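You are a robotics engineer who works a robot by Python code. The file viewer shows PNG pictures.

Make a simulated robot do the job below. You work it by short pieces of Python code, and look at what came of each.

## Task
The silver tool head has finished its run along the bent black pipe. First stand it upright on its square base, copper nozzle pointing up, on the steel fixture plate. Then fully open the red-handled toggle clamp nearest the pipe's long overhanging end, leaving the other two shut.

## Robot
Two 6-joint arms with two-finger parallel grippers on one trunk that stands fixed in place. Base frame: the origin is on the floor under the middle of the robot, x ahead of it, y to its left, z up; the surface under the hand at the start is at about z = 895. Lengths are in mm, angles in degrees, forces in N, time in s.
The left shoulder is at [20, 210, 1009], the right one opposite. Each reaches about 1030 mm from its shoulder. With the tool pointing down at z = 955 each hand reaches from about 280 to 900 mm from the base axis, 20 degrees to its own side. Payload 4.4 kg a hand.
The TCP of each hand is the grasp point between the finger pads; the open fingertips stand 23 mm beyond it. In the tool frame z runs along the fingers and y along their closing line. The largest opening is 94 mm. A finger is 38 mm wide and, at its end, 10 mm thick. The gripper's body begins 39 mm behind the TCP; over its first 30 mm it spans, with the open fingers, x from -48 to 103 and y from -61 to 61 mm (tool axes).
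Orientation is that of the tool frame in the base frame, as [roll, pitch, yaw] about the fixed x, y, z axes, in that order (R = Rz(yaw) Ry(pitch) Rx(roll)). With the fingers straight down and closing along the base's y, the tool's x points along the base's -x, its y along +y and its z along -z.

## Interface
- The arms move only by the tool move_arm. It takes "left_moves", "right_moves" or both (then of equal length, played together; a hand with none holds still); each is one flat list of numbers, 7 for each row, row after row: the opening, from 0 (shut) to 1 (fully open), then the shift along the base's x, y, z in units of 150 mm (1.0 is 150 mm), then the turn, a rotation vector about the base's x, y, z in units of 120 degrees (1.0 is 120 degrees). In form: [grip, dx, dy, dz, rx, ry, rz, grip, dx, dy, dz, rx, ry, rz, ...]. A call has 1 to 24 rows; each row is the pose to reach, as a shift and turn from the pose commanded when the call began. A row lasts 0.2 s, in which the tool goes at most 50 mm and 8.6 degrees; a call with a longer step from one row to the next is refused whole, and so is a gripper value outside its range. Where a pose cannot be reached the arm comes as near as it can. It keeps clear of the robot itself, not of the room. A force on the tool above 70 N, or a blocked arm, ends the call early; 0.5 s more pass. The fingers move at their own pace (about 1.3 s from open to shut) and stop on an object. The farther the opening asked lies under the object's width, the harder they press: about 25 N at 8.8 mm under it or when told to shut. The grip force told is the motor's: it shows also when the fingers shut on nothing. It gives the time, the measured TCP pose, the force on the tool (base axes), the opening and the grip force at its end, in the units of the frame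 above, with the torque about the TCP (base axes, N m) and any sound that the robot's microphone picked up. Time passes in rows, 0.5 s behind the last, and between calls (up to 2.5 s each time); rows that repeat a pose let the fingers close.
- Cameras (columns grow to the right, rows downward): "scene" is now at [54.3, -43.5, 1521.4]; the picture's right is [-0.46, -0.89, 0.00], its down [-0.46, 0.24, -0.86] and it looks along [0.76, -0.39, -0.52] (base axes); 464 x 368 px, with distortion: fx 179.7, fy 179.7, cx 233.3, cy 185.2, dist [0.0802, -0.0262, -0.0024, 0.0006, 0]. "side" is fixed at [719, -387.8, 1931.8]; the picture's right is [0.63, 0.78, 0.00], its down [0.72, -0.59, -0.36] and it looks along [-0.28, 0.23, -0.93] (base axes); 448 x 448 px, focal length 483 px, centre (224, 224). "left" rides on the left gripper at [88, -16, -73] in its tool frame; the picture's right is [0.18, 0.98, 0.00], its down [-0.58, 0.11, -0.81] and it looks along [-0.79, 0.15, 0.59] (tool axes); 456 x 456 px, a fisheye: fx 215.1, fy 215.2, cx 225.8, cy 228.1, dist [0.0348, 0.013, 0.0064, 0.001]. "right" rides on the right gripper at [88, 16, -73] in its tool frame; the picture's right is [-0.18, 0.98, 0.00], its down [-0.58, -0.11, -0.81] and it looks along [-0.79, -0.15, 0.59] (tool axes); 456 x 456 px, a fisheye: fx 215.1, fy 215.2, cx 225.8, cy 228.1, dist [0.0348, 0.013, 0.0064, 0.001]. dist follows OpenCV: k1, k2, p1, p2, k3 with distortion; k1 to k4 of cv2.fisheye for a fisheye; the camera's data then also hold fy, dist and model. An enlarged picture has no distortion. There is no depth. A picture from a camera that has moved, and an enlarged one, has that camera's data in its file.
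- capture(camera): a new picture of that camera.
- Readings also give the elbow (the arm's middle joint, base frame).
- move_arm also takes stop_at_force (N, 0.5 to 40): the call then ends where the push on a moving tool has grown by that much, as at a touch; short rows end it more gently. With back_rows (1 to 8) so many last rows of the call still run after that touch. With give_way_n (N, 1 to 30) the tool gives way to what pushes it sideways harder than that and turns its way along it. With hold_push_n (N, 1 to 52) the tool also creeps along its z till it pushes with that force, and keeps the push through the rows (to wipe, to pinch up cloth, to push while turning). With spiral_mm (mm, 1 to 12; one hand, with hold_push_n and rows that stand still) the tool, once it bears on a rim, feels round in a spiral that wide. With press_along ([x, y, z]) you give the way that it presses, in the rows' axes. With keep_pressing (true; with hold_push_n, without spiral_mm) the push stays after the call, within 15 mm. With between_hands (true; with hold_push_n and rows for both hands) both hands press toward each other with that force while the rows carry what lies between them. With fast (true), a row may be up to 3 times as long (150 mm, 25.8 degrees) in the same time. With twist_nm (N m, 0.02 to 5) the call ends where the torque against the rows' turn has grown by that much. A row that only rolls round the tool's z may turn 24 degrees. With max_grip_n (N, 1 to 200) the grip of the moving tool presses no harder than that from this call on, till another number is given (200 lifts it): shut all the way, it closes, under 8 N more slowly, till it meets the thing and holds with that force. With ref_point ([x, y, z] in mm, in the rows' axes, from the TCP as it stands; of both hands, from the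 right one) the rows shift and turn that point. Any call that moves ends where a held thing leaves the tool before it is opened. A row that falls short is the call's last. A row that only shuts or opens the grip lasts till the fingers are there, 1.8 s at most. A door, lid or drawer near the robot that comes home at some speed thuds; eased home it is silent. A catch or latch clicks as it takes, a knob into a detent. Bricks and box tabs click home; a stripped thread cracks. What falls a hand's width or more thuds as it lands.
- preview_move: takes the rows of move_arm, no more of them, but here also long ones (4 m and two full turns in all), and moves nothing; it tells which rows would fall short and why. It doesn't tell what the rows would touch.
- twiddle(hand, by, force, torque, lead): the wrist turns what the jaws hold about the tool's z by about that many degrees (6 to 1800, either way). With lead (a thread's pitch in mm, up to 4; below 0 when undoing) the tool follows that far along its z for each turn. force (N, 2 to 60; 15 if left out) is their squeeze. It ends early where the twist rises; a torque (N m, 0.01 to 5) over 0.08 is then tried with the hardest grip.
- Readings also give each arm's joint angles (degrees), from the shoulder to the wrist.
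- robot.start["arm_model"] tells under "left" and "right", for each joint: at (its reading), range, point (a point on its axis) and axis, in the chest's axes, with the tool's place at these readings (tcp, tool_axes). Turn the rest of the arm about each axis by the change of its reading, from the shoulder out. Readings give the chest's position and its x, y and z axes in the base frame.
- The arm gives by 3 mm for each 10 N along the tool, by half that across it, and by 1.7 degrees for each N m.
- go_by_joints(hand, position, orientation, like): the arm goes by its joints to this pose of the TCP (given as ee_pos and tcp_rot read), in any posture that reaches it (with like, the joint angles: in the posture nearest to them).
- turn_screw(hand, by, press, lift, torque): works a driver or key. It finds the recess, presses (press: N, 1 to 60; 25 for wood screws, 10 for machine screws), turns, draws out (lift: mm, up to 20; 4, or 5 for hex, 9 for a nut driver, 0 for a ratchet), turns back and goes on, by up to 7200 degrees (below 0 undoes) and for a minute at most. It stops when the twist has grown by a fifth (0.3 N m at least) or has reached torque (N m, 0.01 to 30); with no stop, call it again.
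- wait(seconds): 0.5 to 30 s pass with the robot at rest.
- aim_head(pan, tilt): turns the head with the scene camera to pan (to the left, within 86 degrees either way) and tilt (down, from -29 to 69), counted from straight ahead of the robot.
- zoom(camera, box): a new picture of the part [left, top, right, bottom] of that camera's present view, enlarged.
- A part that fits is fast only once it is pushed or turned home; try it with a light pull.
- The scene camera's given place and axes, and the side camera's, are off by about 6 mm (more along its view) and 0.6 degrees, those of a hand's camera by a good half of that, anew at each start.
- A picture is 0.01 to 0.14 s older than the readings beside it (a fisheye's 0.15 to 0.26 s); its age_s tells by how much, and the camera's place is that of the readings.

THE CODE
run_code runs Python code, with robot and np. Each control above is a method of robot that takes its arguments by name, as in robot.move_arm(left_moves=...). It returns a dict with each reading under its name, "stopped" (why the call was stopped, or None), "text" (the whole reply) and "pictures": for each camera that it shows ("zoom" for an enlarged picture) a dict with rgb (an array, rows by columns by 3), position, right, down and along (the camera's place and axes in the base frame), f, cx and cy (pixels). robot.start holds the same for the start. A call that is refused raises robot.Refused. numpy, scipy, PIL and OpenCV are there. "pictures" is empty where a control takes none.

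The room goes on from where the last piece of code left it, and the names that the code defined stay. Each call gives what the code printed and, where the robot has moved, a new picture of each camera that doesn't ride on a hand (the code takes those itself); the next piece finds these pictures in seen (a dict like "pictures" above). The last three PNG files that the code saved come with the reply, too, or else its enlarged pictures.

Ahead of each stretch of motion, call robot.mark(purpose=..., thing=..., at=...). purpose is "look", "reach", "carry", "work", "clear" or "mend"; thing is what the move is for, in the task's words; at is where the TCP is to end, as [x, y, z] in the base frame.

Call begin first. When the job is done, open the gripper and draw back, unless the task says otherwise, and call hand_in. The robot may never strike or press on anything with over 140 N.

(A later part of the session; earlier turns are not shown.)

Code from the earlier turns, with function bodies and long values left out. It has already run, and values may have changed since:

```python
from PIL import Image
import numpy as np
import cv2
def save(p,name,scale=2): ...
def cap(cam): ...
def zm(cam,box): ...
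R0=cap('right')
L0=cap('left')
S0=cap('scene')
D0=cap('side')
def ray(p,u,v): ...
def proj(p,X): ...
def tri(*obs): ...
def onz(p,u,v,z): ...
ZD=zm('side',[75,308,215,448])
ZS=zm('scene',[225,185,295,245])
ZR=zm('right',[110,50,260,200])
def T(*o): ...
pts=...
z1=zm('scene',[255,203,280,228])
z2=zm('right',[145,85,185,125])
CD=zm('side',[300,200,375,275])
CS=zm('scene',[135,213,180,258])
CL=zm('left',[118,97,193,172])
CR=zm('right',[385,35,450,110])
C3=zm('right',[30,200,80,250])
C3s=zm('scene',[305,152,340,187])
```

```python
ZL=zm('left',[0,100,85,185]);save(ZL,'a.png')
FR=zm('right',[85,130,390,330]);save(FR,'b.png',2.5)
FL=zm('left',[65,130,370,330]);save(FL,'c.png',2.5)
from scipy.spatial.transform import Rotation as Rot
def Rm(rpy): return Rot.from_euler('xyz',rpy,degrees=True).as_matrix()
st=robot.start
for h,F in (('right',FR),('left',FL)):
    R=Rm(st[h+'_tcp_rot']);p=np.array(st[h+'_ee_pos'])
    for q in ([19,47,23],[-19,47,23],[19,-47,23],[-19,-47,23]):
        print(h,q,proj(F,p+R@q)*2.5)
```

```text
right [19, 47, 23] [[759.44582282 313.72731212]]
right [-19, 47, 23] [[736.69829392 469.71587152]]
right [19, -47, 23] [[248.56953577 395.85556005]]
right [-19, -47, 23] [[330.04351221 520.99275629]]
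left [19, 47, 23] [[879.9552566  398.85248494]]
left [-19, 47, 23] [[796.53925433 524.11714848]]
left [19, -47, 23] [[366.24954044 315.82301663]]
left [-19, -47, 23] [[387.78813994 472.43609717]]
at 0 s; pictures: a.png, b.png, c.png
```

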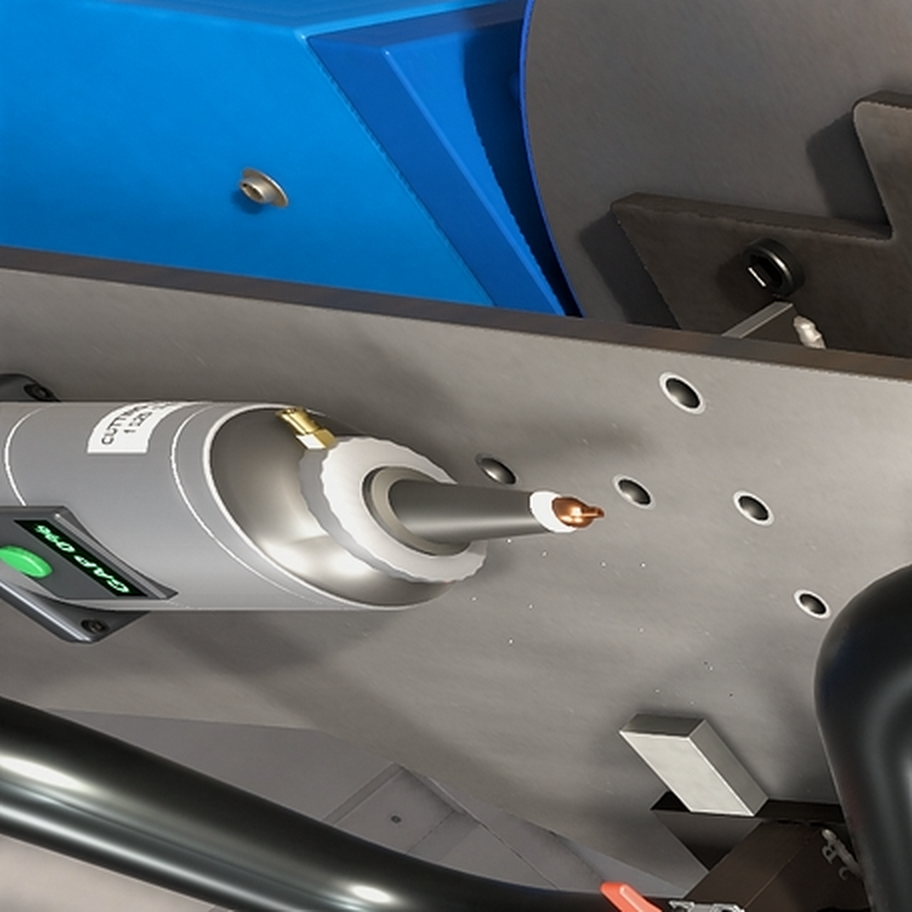

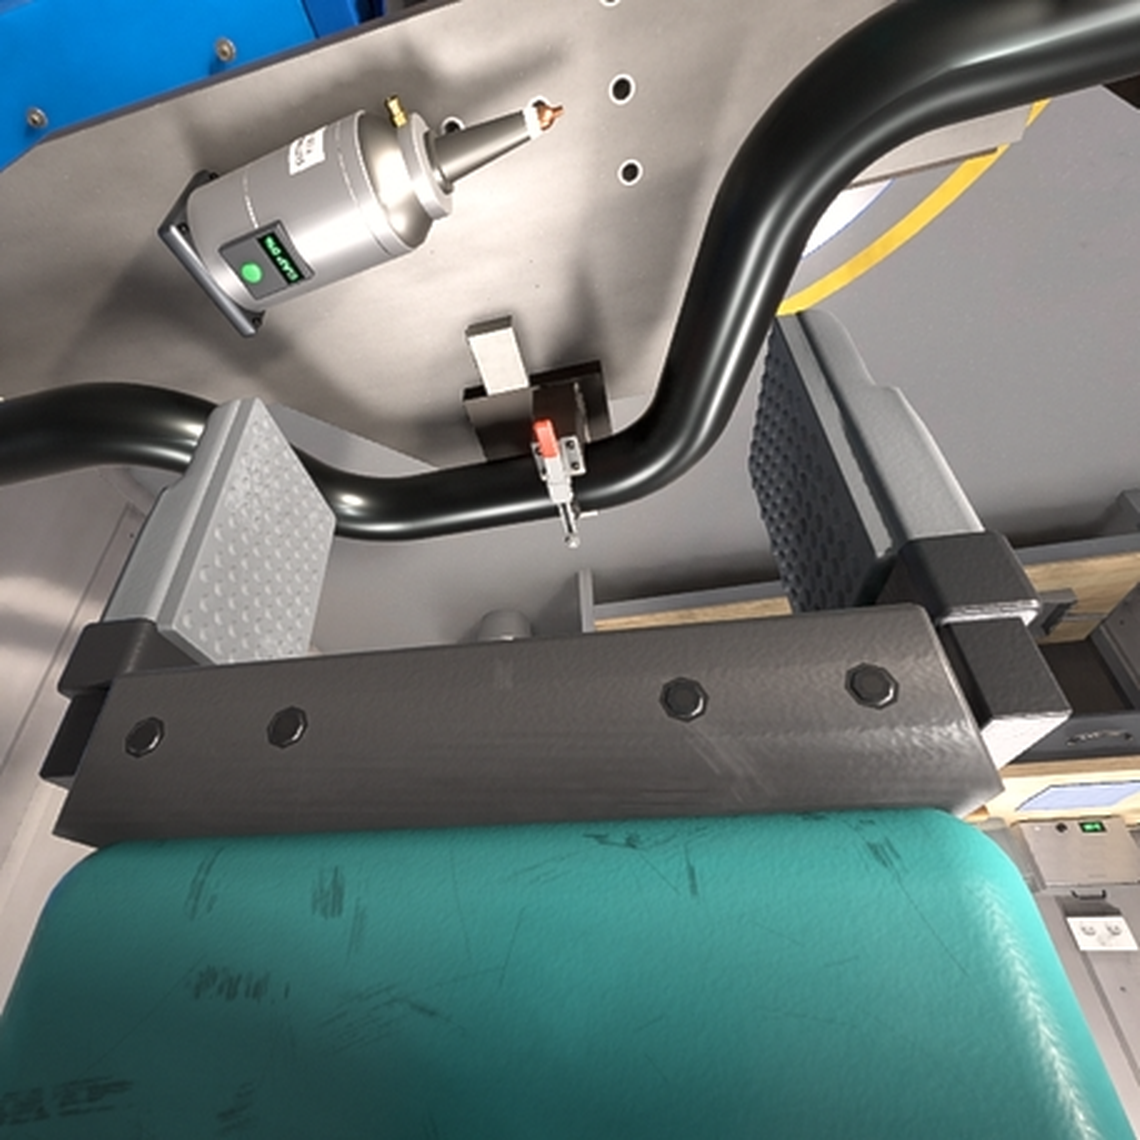

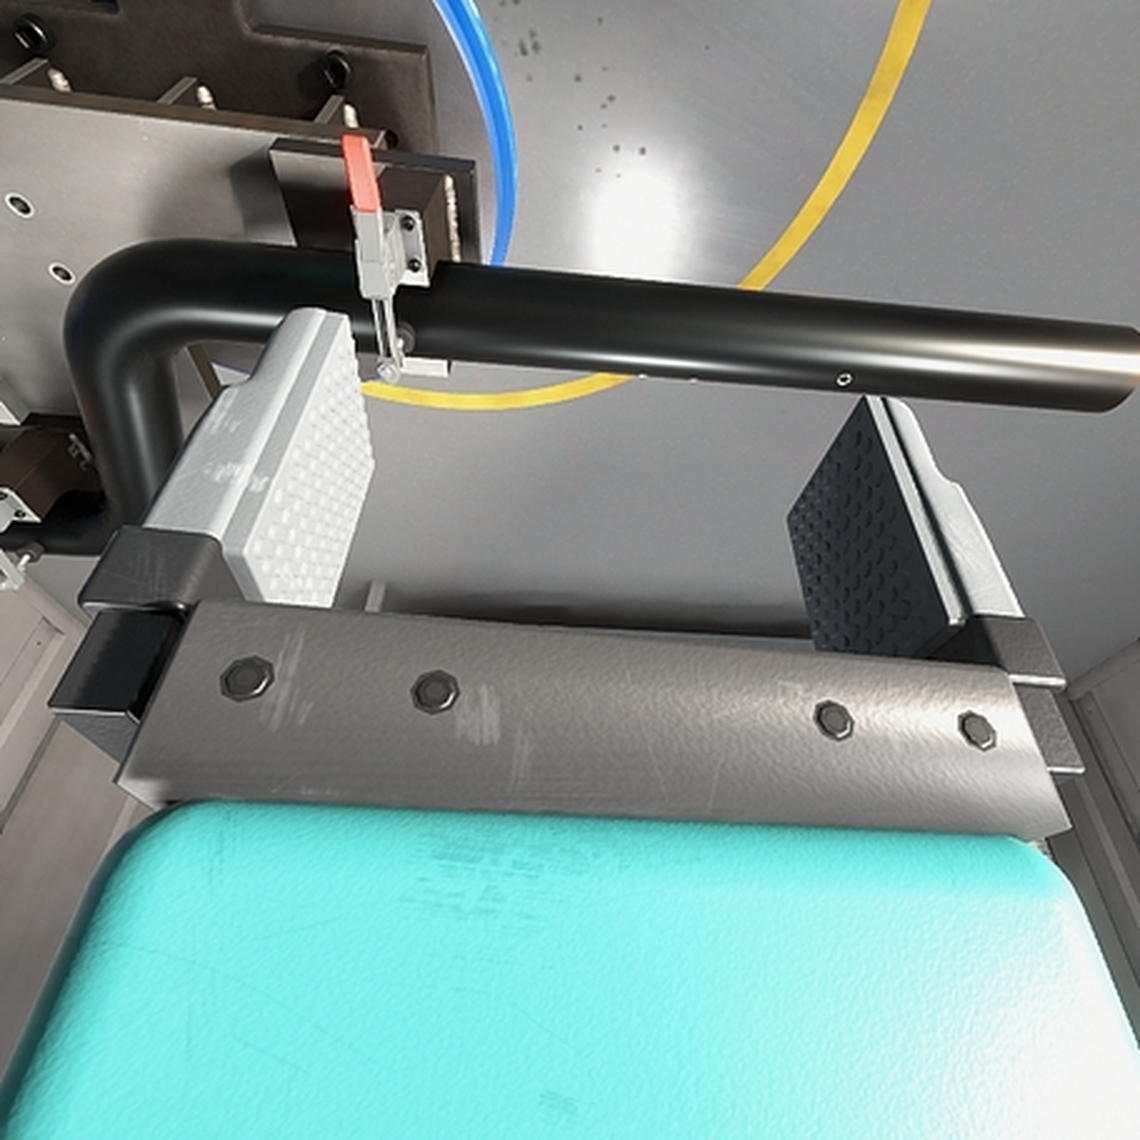

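```python
G1=zm('scene',[205,75,285,170]);save(G1,'a.png')
G2=zm('scene',[5,120,115,220]);save(G2,'b.png')
G3=zm('side',[338,20,448,130]);save(G3,'c.png')
```

```text
at 0 s; pictures: a.png, b.png, c.png
```

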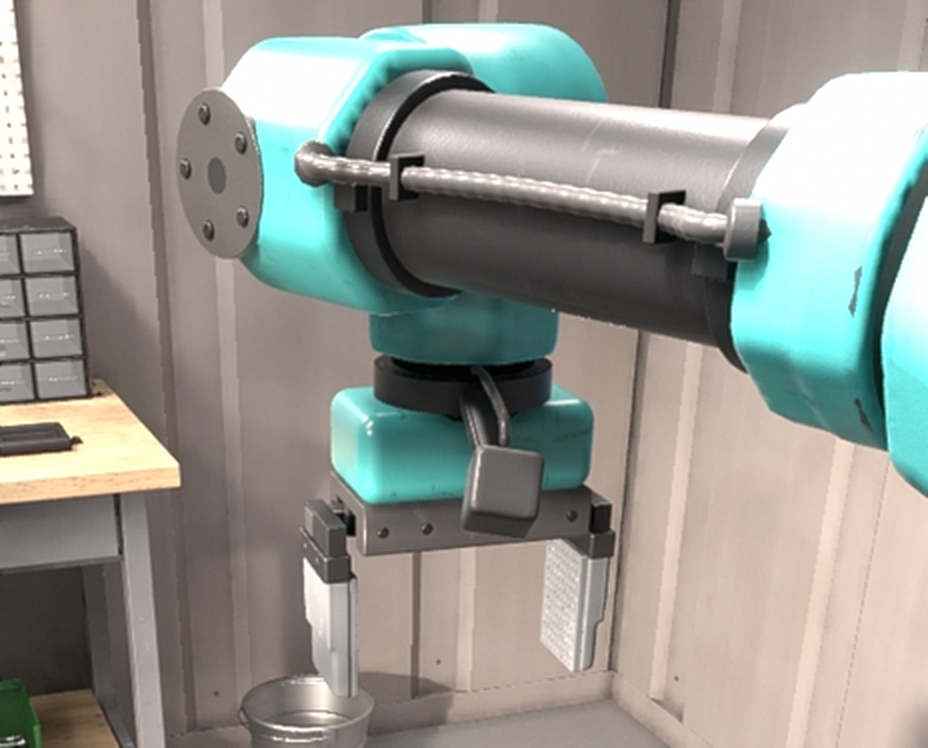

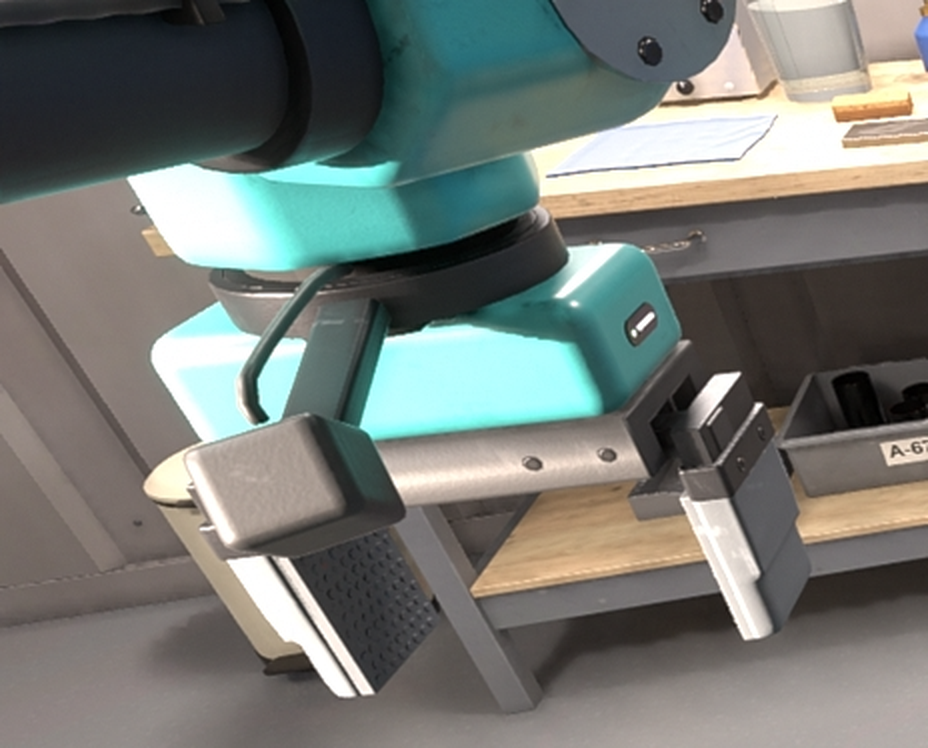

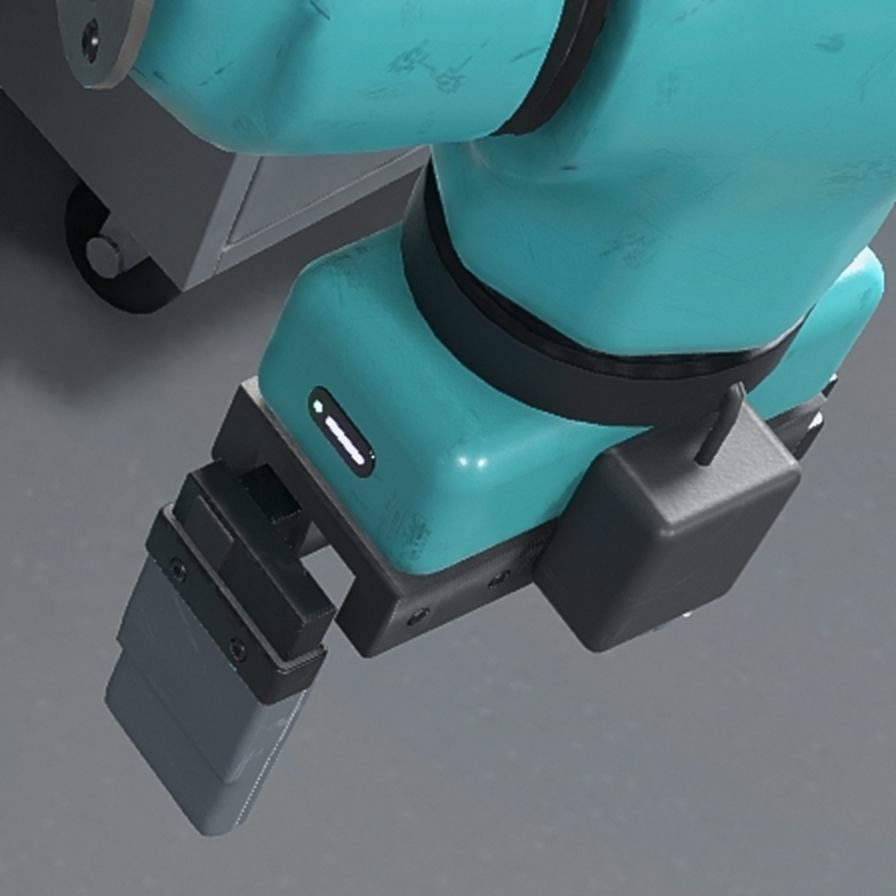

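```python
from scipy.optimize import least_squares
for p in (ZD,CD,D0,G3): p['cam']='side'
for p in (ZS,CS,S0,C3s,G1,G2): p['cam']='scene'
for p in (ZR,CR,C3,R0,FR): p['cam']='right'
for p in (ZL,CL,L0,FL): p['cam']='left'
OBS={
'tip':[(ZD,863,269),(ZS,139,477),(ZR,775,390),(ZL,599,513)],
'button':[(ZD,256,722),(ZS,615,230),(ZR,334,621),(ZL,20,562)],
'brass':[(ZD,542,349),(ZS,408,469),(ZR,533,375),(ZL,290,412)],
'pan1':[(ZD,326,590),(ZS,573,284),(ZR,375,548)],
'pan2':[(ZD,397,697),(ZS,519,235),(ZR,420,624)],
'pan3':[(ZD,260,805),(ZS,612,207),(ZR,340,659)],
'pan4':[(ZD,189,698),(ZS,667,254),(ZR,289,587)],
'scr_nt':[(ZD,119,677),(ZS,721,283),(ZR,240,558)],
'scr_ft':[(ZD,254,888),(ZS,614,188),(ZR,344,690),(ZL,96,626)],
'scr_nb':[(ZS,699,418),(ZR,283,484),(ZL,38,391)],
'h1':[(ZD,840,338),(ZS,166,528),(ZL,633,491)],
'h2':[(ZS,36,558),(ZR,858,360),(ZL,753,508)],
'h3':[(ZS,77,652),(ZR,843,217),(ZL,682,392)],
'h4':[(ZS,305,498),(ZL,496,470)],
'h5':[(ZR,870,479),(ZL,812,604)],
'c_spin':[(CD,658,644),(CS,412,106),(CL,507,853),(CR,439,800)],
'c_s1':[(CD,294,462),(CS,516,441),(CR,432,540)],
'c_s2':[(CD,379,580),(CS,515,367),(CR,376,642)],
'c_s3':[(CL,573,402),(CS,390,474)],
'c_s4':[(CL,591,529),(CS,393,397)],
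'c_blk':[(CD,399,681),(CS,546,335),(CR,320,702)],
'c_foot':[(CD,250,466),(CS,545,468),(CR,415,526)],
'c_seamR':[(CD,388,392),(CS,451,327),(CL,427,514),(CR,535,561)],
'c_seamL':[(CD,444,356),(CS,392,339),(CL,501,519),(CR,583,543)],
'c_redR':[(CD,300,297),(CS,455,426),(CL,415,360),(CR,585,437)],
'c_redL':[(CD,348,266),(CS,403,435),(CL,480,366),(CR,634,423)],
'blkA':[(ZS,175,262),(ZR,703,697),(ZL,690,735)],
'blkB':[(ZS,252,245),(ZR,642,711),(ZL,620,731)],
'c3_s1':[(C3,575,410),(C3s,442,423)],
'c3_s2':[(C3,665,466),(C3s,380,386)],
'c3_A':[(C3,507,504),(C3s,479,331)],
'c3_B':[(C3,503,533),(C3s,478,303)],
'c3_C':[(C3,555,528),(C3s,446,315)],
'c3_D':[(C3,581,544),(C3s,429,307)],
}
FIX=[]
for h,F,uv in (('right',FR,[(778,318),(750,468),(259,399),(336,517)]),('left',FL,[(866,397),(786,519),(349,316),(373,464)])):
    for s,(u,v) in zip(([1,1],[-1,1],[1,-1],[-1,-1]),uv): FIX.append((h,F,s,u/2.5,v/2.5))
cams=['side','scene','right','left']
CAL={c:np.zeros(6) for c in cams}
def cor(p,cal=None):
    c=(cal or CAL)[p['cam']]
    B=np.stack([p['right'],p['down'],p['along']],1)
    q=dict(p);q['position']=p['position']+B@c[:3]
    B2=B@Rot.from_rotvec(np.radians(c[3:])).as_matrix()
    q['right'],q['down'],q['along']=B2.T
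    return q
def bundle(OBS,verbose=True):
    names=list(OBS)
    X0=np.array([T(*OBS[n])[0] for n in names])
    def res(x):
        cal={c:x[6*i:6*i+6] for i,c in enumerate(cams)};fg=x[24:27];X=x[27:].reshape(-1,3);r=[]
        for c in cams:
            s=np.array([3.5,3.5,6,.35,.35,.35])*(1 if c in('side','scene') else .6)
            r+=list(cal[c]/s)
        r+=list((fg-[18.7,47.4,23])/[.5,.5,.7])
        for h,F,s,u,v in FIX:
            P=np.array(st[h+'_ee_pos'])+Rm(st[h+'_tcp_rot'])@(fg*[s[0],s[1],1])
            r+=list((proj(cor(F,cal),P)[0]-[u,v])/1.0)
        for n,P in zip(names,X):
            for p,u,v in OBS[n]: r+=list((proj(cor(p,cal),P)[0]-[u/2,v/2])/0.8)
        return np.array(r)
    s=least_squares(res,np.r_[np.zeros(24),18.7,47.4,23,X0.ravel()],loss='soft_l1',f_scale=2)
    for i,c in enumerate(cams): CAL[c]=s.x[6*i:6*i+6]
    PT={n:P for n,P in zip(names,s.x[27:].reshape(-1,3))}
    if verbose:
        print({c:CAL[c].round(2) for c in cams},s.x[24:27])
        for n in names: print(n,PT[n].round(1),[round(float(np.linalg.norm(proj(cor(p),PT[n])[0]-[u/2,v/2])),1) for p,u,v in OBS[n]])
    return PT
PT=bundle(OBS)
```

```text
{'side': array([ 1.13,  0.4 ,  0.65,  0.06,  0.17, -0.4 ]), 'scene': array([  1.04,  -0.36, -11.08,   0.29,  -0.32,  -0.37]), 'right': array([-1.84, -0.55,  0.52, -0.17, -0.15, -0.13]), 'left': array([ 2.55,  1.13, -0.32,  0.12, -0.  ,  0.3 ])} [18.26028499 47.47006765 23.1003616 ]
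tip [ 616.  -333.4  934.2] [0.3, 0.3, 0.3, 0.2]
button [ 611.4 -547.7  982.3] [0.2, 1.1, 0.4, 0.4]
brass [ 573.  -426.1  935.1] [0.6, 0.6, 0.2, 0.6]
pan1 [ 594.  -512.8  977.8] [0.5, 1.3, 1.6]
pan2 [ 630.4 -513.7  977.6] [0.8, 0.3, 1.4]
pan3 [ 629.7 -560.   977.7] [0.3, 0.5, 1.1]
pan4 [ 593.6 -559.9  977.2] [0.2, 0.5, 0.8]
scr_nt [ 575.7 -573.6  971.1] [0.5, 0.6, 0.9]
scr_ft [ 646.3 -574.3  971.7] [0.6, 0.1, 0.6, 0.4]
scr_nb [ 575.2 -573.6  900.4] [0.0, 0.0, 0.0]
h1 [ 624.1 -350.3  893.6] [0.3, 0.6, 0.4]
h2 [ 632.9 -297.5  893. ] [0.2, 0.3, 0.2]
h3 [ 582.5 -291.3  892.8] [0.6, 0.4, 0.3]
h4 [ 612.5 -406.4  895.4] [0.1, 0.2]
h5 [ 683.5 -304.   893. ] [0.0, 0.0]
c_spin [ 661.3  -12.4 1051.4] [0.5, 0.7, 0.6, 1.0]
c_s1 [ 595.7  -17.3 1002.5] [0.5, 0.4, 0.6]
c_s2 [ 620.2  -20.3 1001.5] [0.3, 0.3, 0.7]
c_s3 [ 598.1    9.1 1003. ] [0.3, 0.3]
c_s4 [ 622.5    5.9 1002.5] [0.4, 0.5]
c_blk [634.7 -27.7 995.4] [0.4, 0.9, 0.8]
c_foot [590.7 -21.5 997. ] [0.7, 0.4, 1.1]
c_seamR [ 601.1  -10.8 1036.7] [0.9, 1.0, 0.9, 1.2]
c_seamL [ 602.5    1.3 1036.4] [0.6, 0.6, 0.6, 0.5]
c_redR [ 578.6   -7.3 1028.9] [0.7, 0.2, 0.5, 1.1]
c_redL [ 579.8    3.  1029.4] [0.9, 1.0, 1.0, 0.6]
blkA [ 756.  -422.8  909.3] [0.4, 0.3, 0.4]
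blkB [ 750.4 -459.4  910.7] [0.3, 0.1, 0.4]
c3_s1 [ 674.9 -943.4 1040.4] [0.2, 0.2]
c3_s2 [ 698.6 -946.  1040.9] [0.1, 0.1]
c3_A [ 677.5 -952.  1065.7] [0.0, 0.0]
c3_B [ 680.4 -952.5 1072.7] [0.3, 0.4]
c3_C [ 688.5 -951.7 1066. ] [0.1, 0.1]
c3_D [ 695.5 -953.6 1065.5] [0.5, 0.6]
at 0 s; pictures: none, as the robot has not moved
```

```python
ax=PT['tip']-np.array([611.0,-574,935.9]);ax/=np.linalg.norm(ax)
B0=np.array([611.0,-574,935.9])-ax*14
print(ax,B0,np.linalg.norm(PT['tip']-B0))
e1=np.cross(ax,[0,0,1]);e1/=np.linalg.norm(e1);e2=np.cross(e1,ax)
def overlay(p,curves,name,scale=2,col=(255,0,255)):
    im=cv2.resize(p['rgb'].astype(np.uint8),None,fx=scale,fy=scale,interpolation=cv2.INTER_CUBIC)
    for c in curves:
        uv=proj(cor(p),c)*scale
        if len(uv)==1: cv2.circle(im,tuple(int(round(t)) for t in uv[0]),3,col,1)
        else: cv2.polylines(im,[np.round(uv*16).astype(np.int32)],False,col,1,cv2.LINE_AA,4)
    Image.fromarray(im).save(name)
th=np.linspace(0,2*np.pi,60)
def ring(s,r): return B0+ax*s+r*(np.outer(np.cos(th),e1)+np.outer(np.sin(th),e2))
def sq(s,h): return np.array([B0+ax*s+h*(a*e1+b*e2) for a,b in((1,1),(1,-1),(-1,-1),(-1,1),(1,1))])
cv=[sq(0,42),sq(10,42),ring(58,40),ring(128,40),ring(140,40),ring(164,26),ring(174,26),ring(178,15),ring(238,7)]
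overlay(ZD,cv,'a.png');overlay(ZR,cv,'b.png')
def ortho(p,z,x0=400,x1=1000,y0=-1100,y1=200,s=0.8):
    xs=np.arange(x1,x0,-1/s);ys=np.arange(y1,y0,-1/s)
    X,Y=np.meshgrid(xs,ys,indexing='ij')
    uv=proj(cor(p),np.stack([X.ravel(),Y.ravel(),np.full(X.size,z)],1)).reshape(*X.shape,2).astype(np.float32)
    im=cv2.remap(p['rgb'].astype(np.uint8),uv[...,0]-.5,uv[...,1]-.5,cv2.INTER_CUBIC)
    for x in range(x0,x1+1,100):
        r=int((x1-x)*s);cv2.line(im,(0,r),(im.shape[1],r),(0,255,0),1);cv2.putText(im,str(x),(2,r-2),0,.4,(255,255,0))
    for y in range(y0,y1+1,100):
        c=int((y1-y)*s);cv2.line(im,(c,0),(c,im.shape[0]),(0,255,0),1);cv2.putText(im,str(y),(c+2,12),0,.4,(255,255,0))
    return im
Image.fromarray(np.vstack([ortho(R0,893.5),ortho(S0,893.5)])).save('c.png')
```

```text
[ 0.02097501  0.99975505 -0.00706304] [ 610.70634984 -587.99657072  935.99888249] 254.63159274253638
at 0 s; pictures: a.png, b.png, c.png
```

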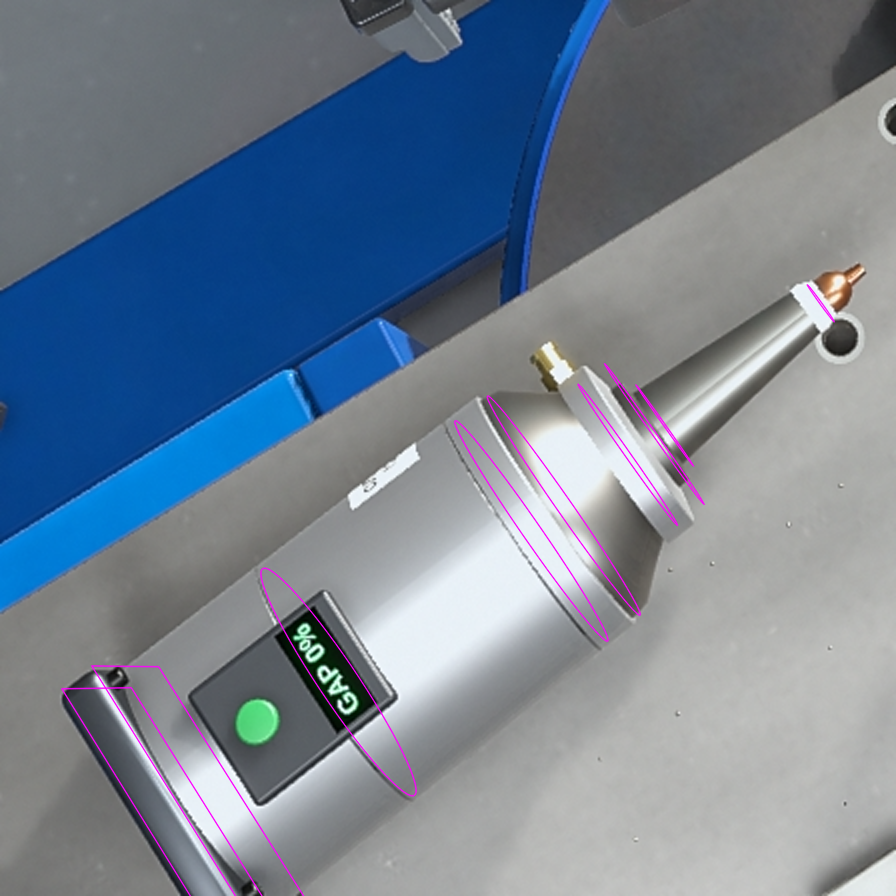

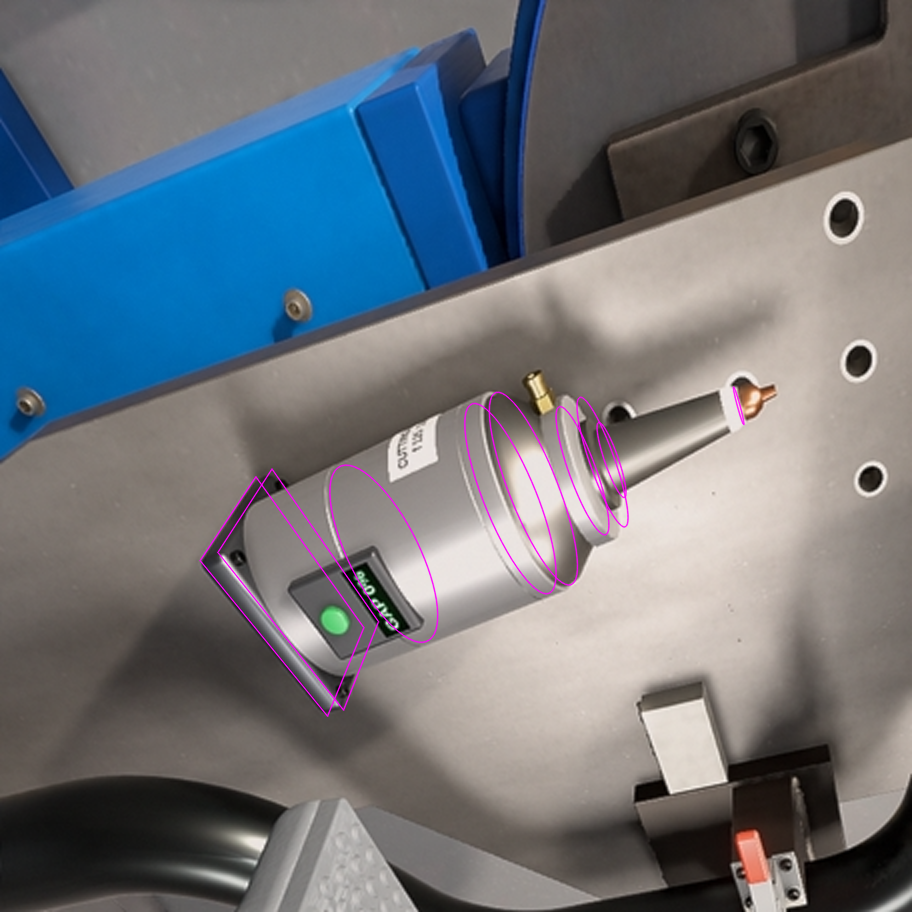

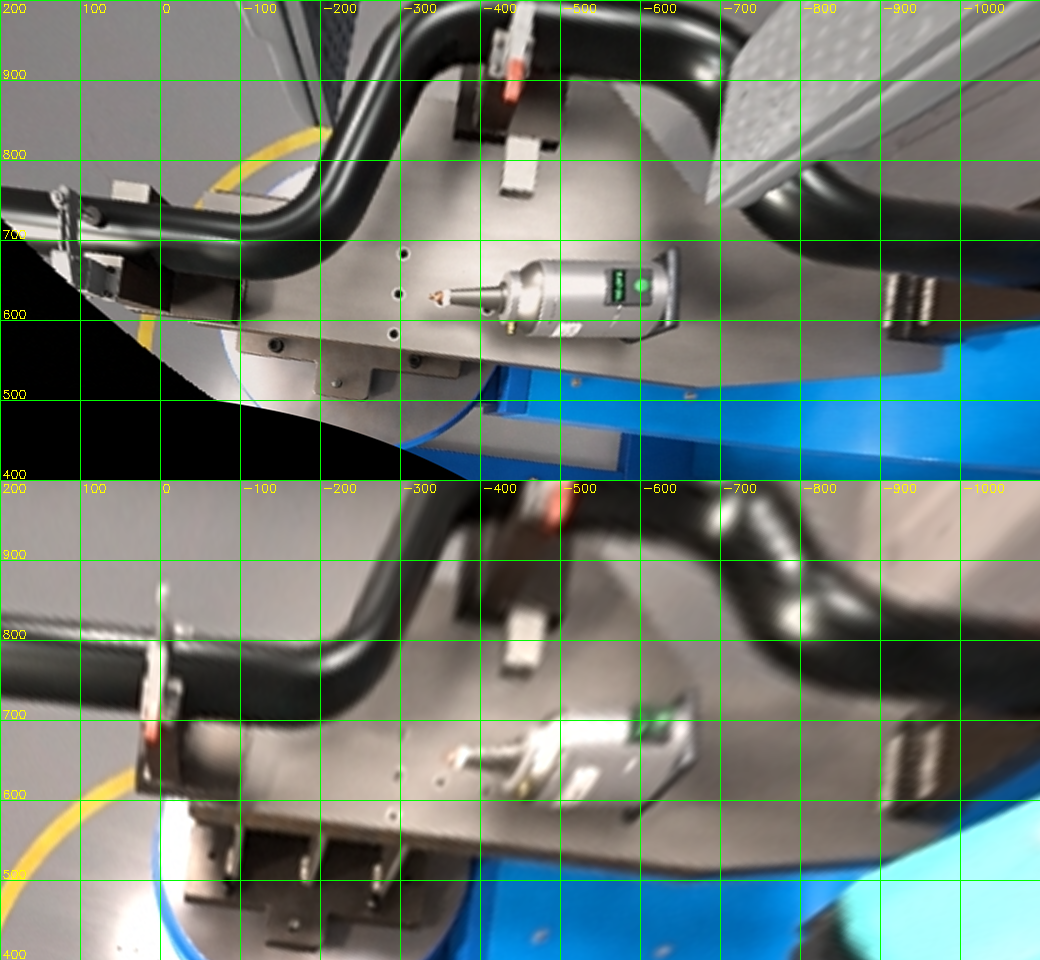

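```python
AM=robot.start['arm_model'];CH=np.array(st['chest position'])
def fk(h,q,allp=False):
    m=AM[h];R=np.eye(3);t=np.zeros(3);P=[]
    for i in range(7):
        p=np.array(m['point'][i]);a=np.array(m['axis'][i],float)
        P.append(R@p+t+CH)
        if np.linalg.norm(a)<.5: continue
        Ri=Rot.from_rotvec(a/np.linalg.norm(a)*np.radians(q[i]-m['at'][i])).as_matrix()
        t=t+R@(p-Ri@p);R=R@Ri
    pos=R@np.array(m['tcp'])+t+CH;Rt=R@np.array(m['tool_axes']).T
    return (pos,Rt,P) if allp else (pos,Rt)
def ik(h,pos,Rt,q0):
    idx=[0,1,3,4,5,6]
    def f(x):
        q=np.zeros(7);q[idx]=x;p,R=fk(h,q)
        return np.r_[p-pos,300*Rot.from_matrix(R@Rt.T).as_rotvec()]
    s=least_squares(f,np.array(q0,float)[idx]);q=np.zeros(7);q[idx]=s.x
    return q,np.linalg.norm(s.fun)
def rv(v): return Rot.from_rotvec(np.radians(v)).as_matrix()
def rpy(R): return Rot.from_matrix(R).as_euler('xyz',degrees=True).round(1)
A=10
zt=-e2*np.cos(np.radians(A))-ax*np.sin(np.radians(A));xt=ax*np.cos(np.radians(A))-e2*np.sin(np.radians(A))
Rg=np.stack([xt,np.cross(zt,xt),zt],1)
SG=85;DG=11
Pg=B0+ax*SG-zt*DG
print(Pg,rpy(Rg))
qg,e=ik('right',Pg,Rg,st['right_joint angles']);print(qg.round(),e)
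Hobj=np.stack([e1,-e2,ax],1);print(np.linalg.det(Hobj))
for phi in (80,70,60,50,40,30,15,0):
    Ho=rv([0,0,phi-90])
    Rf=Ho@Hobj.T@Rg;Pf=np.array([630,-510,893.5])+Ho@Hobj.T@(Pg-B0)
    q=qg
    w=Rot.from_matrix(Rf@Rg.T).as_rotvec();qs=[]
    for t in np.linspace(0,1,9):
        q,e=ik('right',Pg+(Pf-Pg)*t+[0,0,60*np.sin(np.pi*t)],Rot.from_rotvec(w*t).as_matrix()@Rg,q);qs.append(q)
    P=fk('right',q,True)[2]
    print(phi,np.degrees(np.linalg.norm(w)).round(),q.round(),'j6',np.array(qs)[:,5].round(),'elbow',P[3].round(),'wrist',P[5].round())
```

```text
[ 612.53089569 -501.03123308  946.21764827] [180.   10.4  88.8]
[ 14.  33.   0.  98. -41.  49. 104.] 1.4713980086867186e-12
1.0
80 91.0 [ 35.  49.   0.  56.  55. 102.  61.] j6 [ 49.  54.  61.  69.  77.  84.  91.  97. 102.] elbow [ 331. -508. 1195.] wrist [ 598. -692. 1011.]
70 92.0 [36. 45.  0. 64. 59. 92. 59.] j6 [49. 53. 58. 65. 72. 77. 82. 87. 92.] elbow [ 310. -512. 1220.] wrist [ 567. -684. 1011.]
60 94.0 [37. 41.  0. 71. 64. 83. 57.] j6 [49. 51. 56. 61. 66. 70. 74. 78. 83.] elbow [ 291. -513. 1242.] wrist [ 537. -670. 1011.]
50 97.0 [38. 38.  0. 78. 70. 74. 54.] j6 [49. 50. 53. 56. 60. 63. 66. 70. 74.] elbow [ 274. -513. 1262.] wrist [ 511. -652. 1011.]
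40 100.0 [39. 36.  0. 85. 77. 66. 49.] j6 [49. 49. 50. 52. 54. 55. 58. 61. 66.] elbow [ 259. -510. 1279.] wrist [ 488. -629. 1011.]
30 104.0 [39. 33.  0. 91. 87. 58. 43.] j6 [49. 47. 47. 47. 47. 48. 49. 53. 58.] elbow [ 246. -507. 1292.] wrist [ 470. -603. 1011.]
15 111.0 [ 39.  31.   0.  99. 106.  50.  29.] j6 [49. 45. 43. 40. 37. 36. 37. 42. 50.] elbow [ 233. -503. 1307.] wrist [ 451. -558. 1011.]
0 120.0 [ 39.  30.   0. 108. 130.  48.  11.] j6 [49. 44. 38. 32. 27. 24. 26. 35. 48.] elbow [ 228. -498. 1315.] wrist [ 445. -510. 1011.]
at 0 s; pictures: none, as the robot has not moved
```

```python
CMD={h:[np.array(st[h+'_ee_pos'],float),Rm(st[h+'_tcp_rot'])] for h in('left','right')}
def rows(h,poses):
    p0,R0_=CMD[h];out=[]
    for g,p,R in poses:
        out+=[float(g)]+list((np.array(p)-p0)/150)+list(np.degrees(Rot.from_matrix(R@R0_.T).as_rotvec())/120)
    return [float(x) for x in out]
def brief(r,h):
    print('t',r['time'],'stopped:',r['stopped'],{k[len(h)+1:]:v for k,v in r.items() if k.startswith(h+'_')})
    for k in r:
        if not k.startswith(('left_','right_','chest','head')) and k not in('time','stopped','text','pictures'): print(k,r[k])
def go(h,poses,**kw):
    r=robot.move_arm(**{h+'_moves':rows(h,poses)},**kw)
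    if r['stopped'] or 'give_way_n' in kw or 'hold_push_n' in kw: CMD[h]=[np.array(r[h+'_ee_pos'],float),Rm(r[h+'_tcp_rot'])]
    else: CMD[h]=[np.array(poses[-1][1],float),poses[-1][2]]
    brief(r,h);return r
def prev(h,poses): print(robot.preview_move(**{h+'_moves':rows(h,poses)})['text'])
def slerp(Ra,Rb,t): return Rot.from_rotvec(Rot.from_matrix(Rb@Ra.T).as_rotvec()*t).as_matrix()@Ra
def ease(t): t=np.clip(t,0,1);return t*t*(3-2*t)
def bez(P,t):
    P=[np.array(p,float) for p in P]
    while len(P)>1: P=[a+(b-a)*t for a,b in zip(P,P[1:])]
    return P[0]
def steps(h,poses):
    ps=[(0,*CMD[h])]+list(poses)
    print('max step',max(np.linalg.norm(b[1]-a[1]) for a,b in zip(ps,ps[1:])).round(1),max(np.degrees(Rot.from_matrix(b[2]@a[2].T).magnitude()) for a,b in zip(ps,ps[1:])).round(1))
Ppre=Pg-zt*70
p0,Rs=CMD['right'];N=16
path=[(1,bez([p0,Ppre-zt*120,Ppre],ease(i/N)),slerp(Rs,Rg,ease(i/N))) for i in range(1,N+1)]
steps('right',path);prev('right',path)
robot.mark(purpose='reach',thing='silver tool head',at=[float(x) for x in Pg])
r=go('right',path)
print(Ppre,rpy(Rg))
R1=cap('right');R1['cam']='right'
Z1=zm('right',[90,60,380,300]);Z1['cam']='right'
cv=[sq(0,42),ring(57,40),ring(126,40),ring(138,40),PT['tip'][None],PT['button'][None]]
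def pads(P,R,w=47):
    return [np.array([P+R@[a,s*w,b] for a,b in((19,23),(-19,23),(-19,-23),(19,-23),(19,23))]) for s in(1,-1)]
overlay(R1,cv,'a.png');overlay(Z1,cv+pads(Pg,Rg),'b.png')
```

```text
max step 32.5 7.5
every row is in reach
t 3.7 stopped: None {'ee_pos': [612.2, -488.8, 1015.7], 'tcp_rot': [179.7, 10.5, 88.7], 'force': [-0.6, 0.0, 0.3], 'wrist_torque': [-0.01, 0.0, 0.05], 'gripper_width': 94.1, 'finger_force': 0.0, 'joint angles': [10.8, 28.5, 0.0, 95.4, -37.0, 56.1, 101.6], 'elbow': [274.1, -390.3, 1359.9]}
right joints allow a turn about the tool's z of [70.0, -270.0]
[ 612.79606777 -488.39204399 1015.06661764] [180.   10.4  88.8]
at 4 s; pictures: scene, side, a.png, b.png
```

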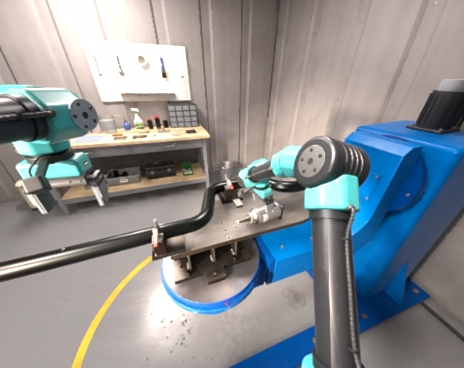

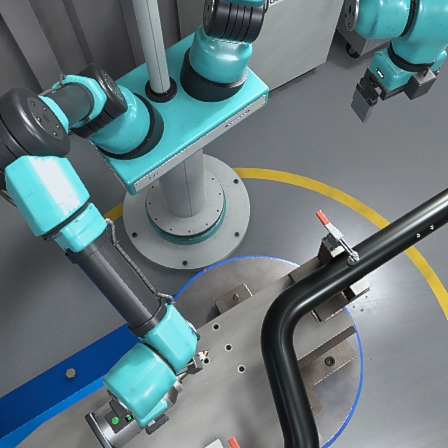

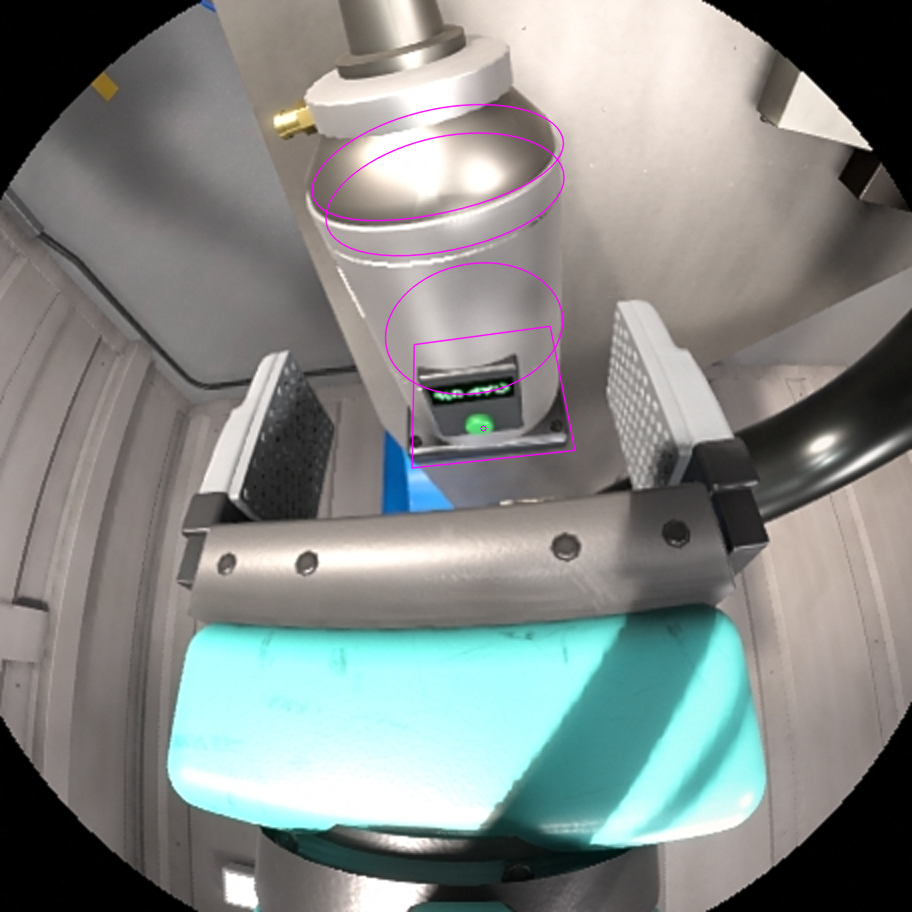

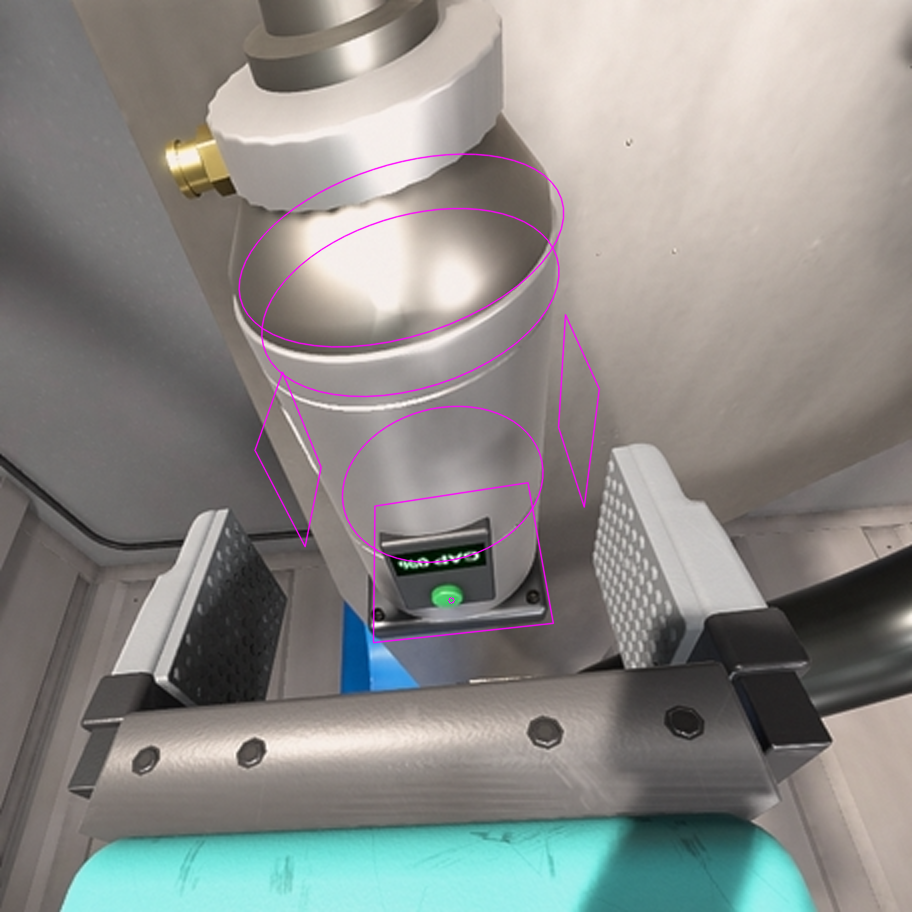

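```python
OBS['button'].append((Z1,446,597));OBS['scr_nt'].append((Z1,378,615));OBS['scr_ft'].append((Z1,533,596));OBS['brass'].append((Z1,174,169))
PT=bundle(OBS)
g=zm('scene',[230,160,300,230]);g['cam']='scene'
Rn=Rm(r['right_tcp_rot']);Pn=np.array(r['right_ee_pos'])
def box(P,R,x0,x1,y0,y1,z): return np.array([P+R@[a,b,z] for a,b in((x0,y0),(x1,y0),(x1,y1),(x0,y1),(x0,y0))])
overlay(g,pads(Pn,Rn)+[box(Pn,Rn,-29,29,-48,48,-39)],'a.png')
```

```text
{'side': array([ 1.04,  0.26, -0.9 ,  0.16,  0.12, -0.39]), 'scene': array([ -0.07,  -0.64, -12.95,   0.24,  -0.19,  -0.31]), 'right': array([-1.78, -0.04, -1.  , -0.02, -0.2 , -0.14]), 'left': array([ 2.55,  1.54, -1.61,  0.21,  0.  ,  0.38])} [18.44787707 47.97952863 23.22228988]
tip [ 614.3 -333.1  934.4] [0.1, 0.3, 0.2, 0.2]
button [ 609.7 -548.   981.6] [0.2, 0.9, 0.7, 0.8, 1.1]
brass [ 571.  -426.   935.5] [0.2, 0.4, 0.4, 1.2, 0.9]
pan1 [ 592.3 -513.   977.6] [0.4, 1.3, 1.7]
pan2 [ 628.7 -513.8  977.4] [0.8, 0.3, 1.3]
pan3 [ 628.  -560.3  977.4] [0.3, 0.4, 1.1]
pan4 [ 591.9 -560.1  976.9] [0.2, 0.5, 0.8]
scr_nt [ 574.1 -574.   970.6] [0.7, 0.4, 0.9, 0.5]
scr_ft [ 644.7 -574.7  971.1] [0.6, 0.3, 0.7, 0.1, 0.7]
scr_nb [ 573.2 -573.8  900.1] [0.1, 0.1, 0.1]
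h1 [ 622.3 -350.   893.7] [0.3, 0.6, 0.4]
h2 [ 630.9 -297.   893.4] [0.1, 0.3, 0.2]
h3 [ 580.5 -290.8  893.3] [0.5, 0.4, 0.2]
h4 [ 610.7 -406.3  895.4] [0.1, 0.1]
h5 [ 681.6 -303.5  893.3] [0.0, 0.0]
c_spin [ 659.8  -12.1 1052.3] [0.4, 0.9, 0.4, 0.9]
c_s1 [ 594.1  -16.8 1003.5] [0.5, 0.5, 0.5]
c_s2 [ 618.5  -19.8 1002.5] [0.4, 0.3, 0.7]
c_s3 [ 596.5    9.6 1004.1] [0.3, 0.3]
c_s4 [ 620.9    6.3 1003.5] [0.4, 0.4]
c_blk [633.1 -27.3 996.3] [0.4, 0.9, 0.9]
c_foot [589. -21. 998.] [0.7, 0.3, 1.2]
c_seamR [ 599.5  -10.4 1037.8] [0.9, 1.1, 1.0, 1.3]
c_seamL [ 600.9    1.7 1037.5] [0.6, 0.6, 0.6, 0.6]
c_redR [ 577.    -6.9 1030. ] [0.7, 0.4, 0.5, 1.0]
c_redL [ 578.2    3.5 1030.5] [1.0, 0.9, 0.9, 0.8]
blkA [ 754.2 -422.7  909.1] [0.6, 0.5, 0.5]
blkB [ 748.7 -459.5  910.5] [0.3, 0.3, 0.3]
c3_s1 [ 673.8 -946.4 1039. ] [0.1, 0.2]
c3_s2 [ 697.7 -949.2 1039.4] [0.1, 0.1]
c3_A [ 676.5 -955.1 1064.5] [0.1, 0.1]
c3_B [ 679.5 -955.7 1071.4] [0.2, 0.3]
c3_C [ 687.6 -955.  1064.6] [0.0, 0.1]
c3_D [ 694.7 -956.9 1064.1] [0.6, 0.7]
at 4 s; pictures: a.png
```

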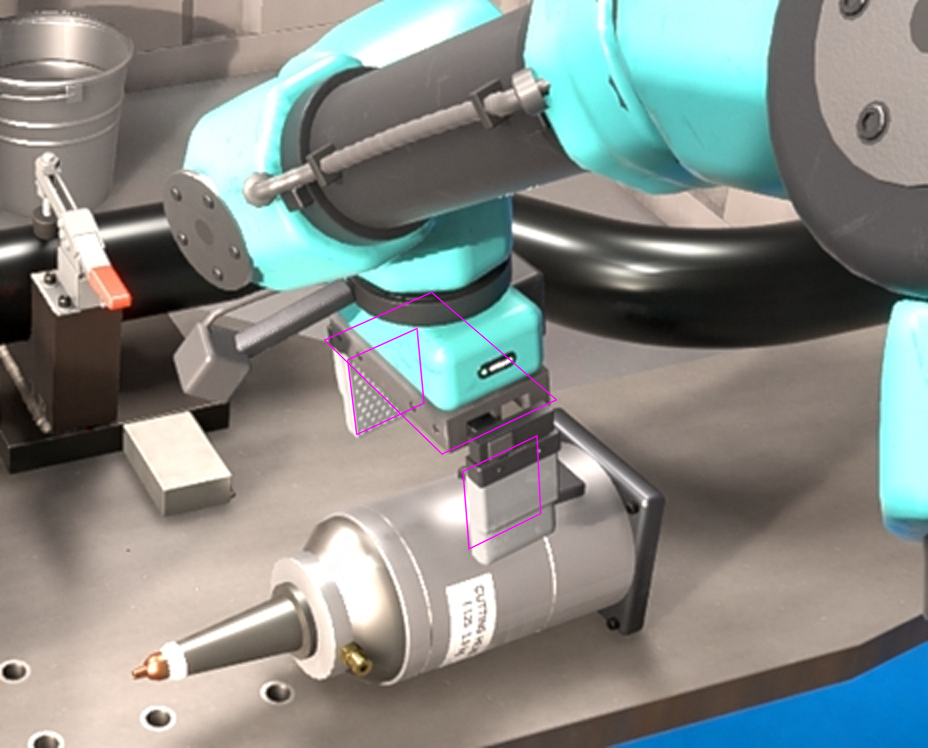

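```python
B0=np.array([609.3,-574.3,935.4])-ax*14
Pg=B0+ax*SG-zt*DG;print(Pg)
p0,Rs=CMD['right'];N=7
path=[(1,bez([p0,Pg-zt*45,Pg],ease(i/N)),Rg) for i in range(1,N+1)]+[(0,Pg,Rg)]
robot.mark(purpose='reach',thing='silver tool head',at=[float(x) for x in Pg])
r=go('right',path)
g=zm('scene',[230,175,300,235]);g['cam']='scene';save(g,'a.png')
R2=cap('right');R2['cam']='right';save(R2,'b.png')
```

```text
[ 610.83089569 -501.33123308  945.71764827]
t 6.4 stopped: None {'ee_pos': [610.6, -501.4, 945.1], 'tcp_rot': [179.9, 10.6, 88.9], 'force': [2.9, -0.4, 0.5], 'wrist_torque': [-0.23, 0.27, -0.11], 'gripper_width': 82.6, 'finger_force': 25.1, 'joint angles': [14.3, 32.8, 0.0, 98.4, -41.1, 48.6, 104.6], 'elbow': [297.5, -405.5, 1334.4]}
right joints allow a turn about the tool's z of [60.0, -270.0]
at 6 s; pictures: scene, side, a.png, b.png
```

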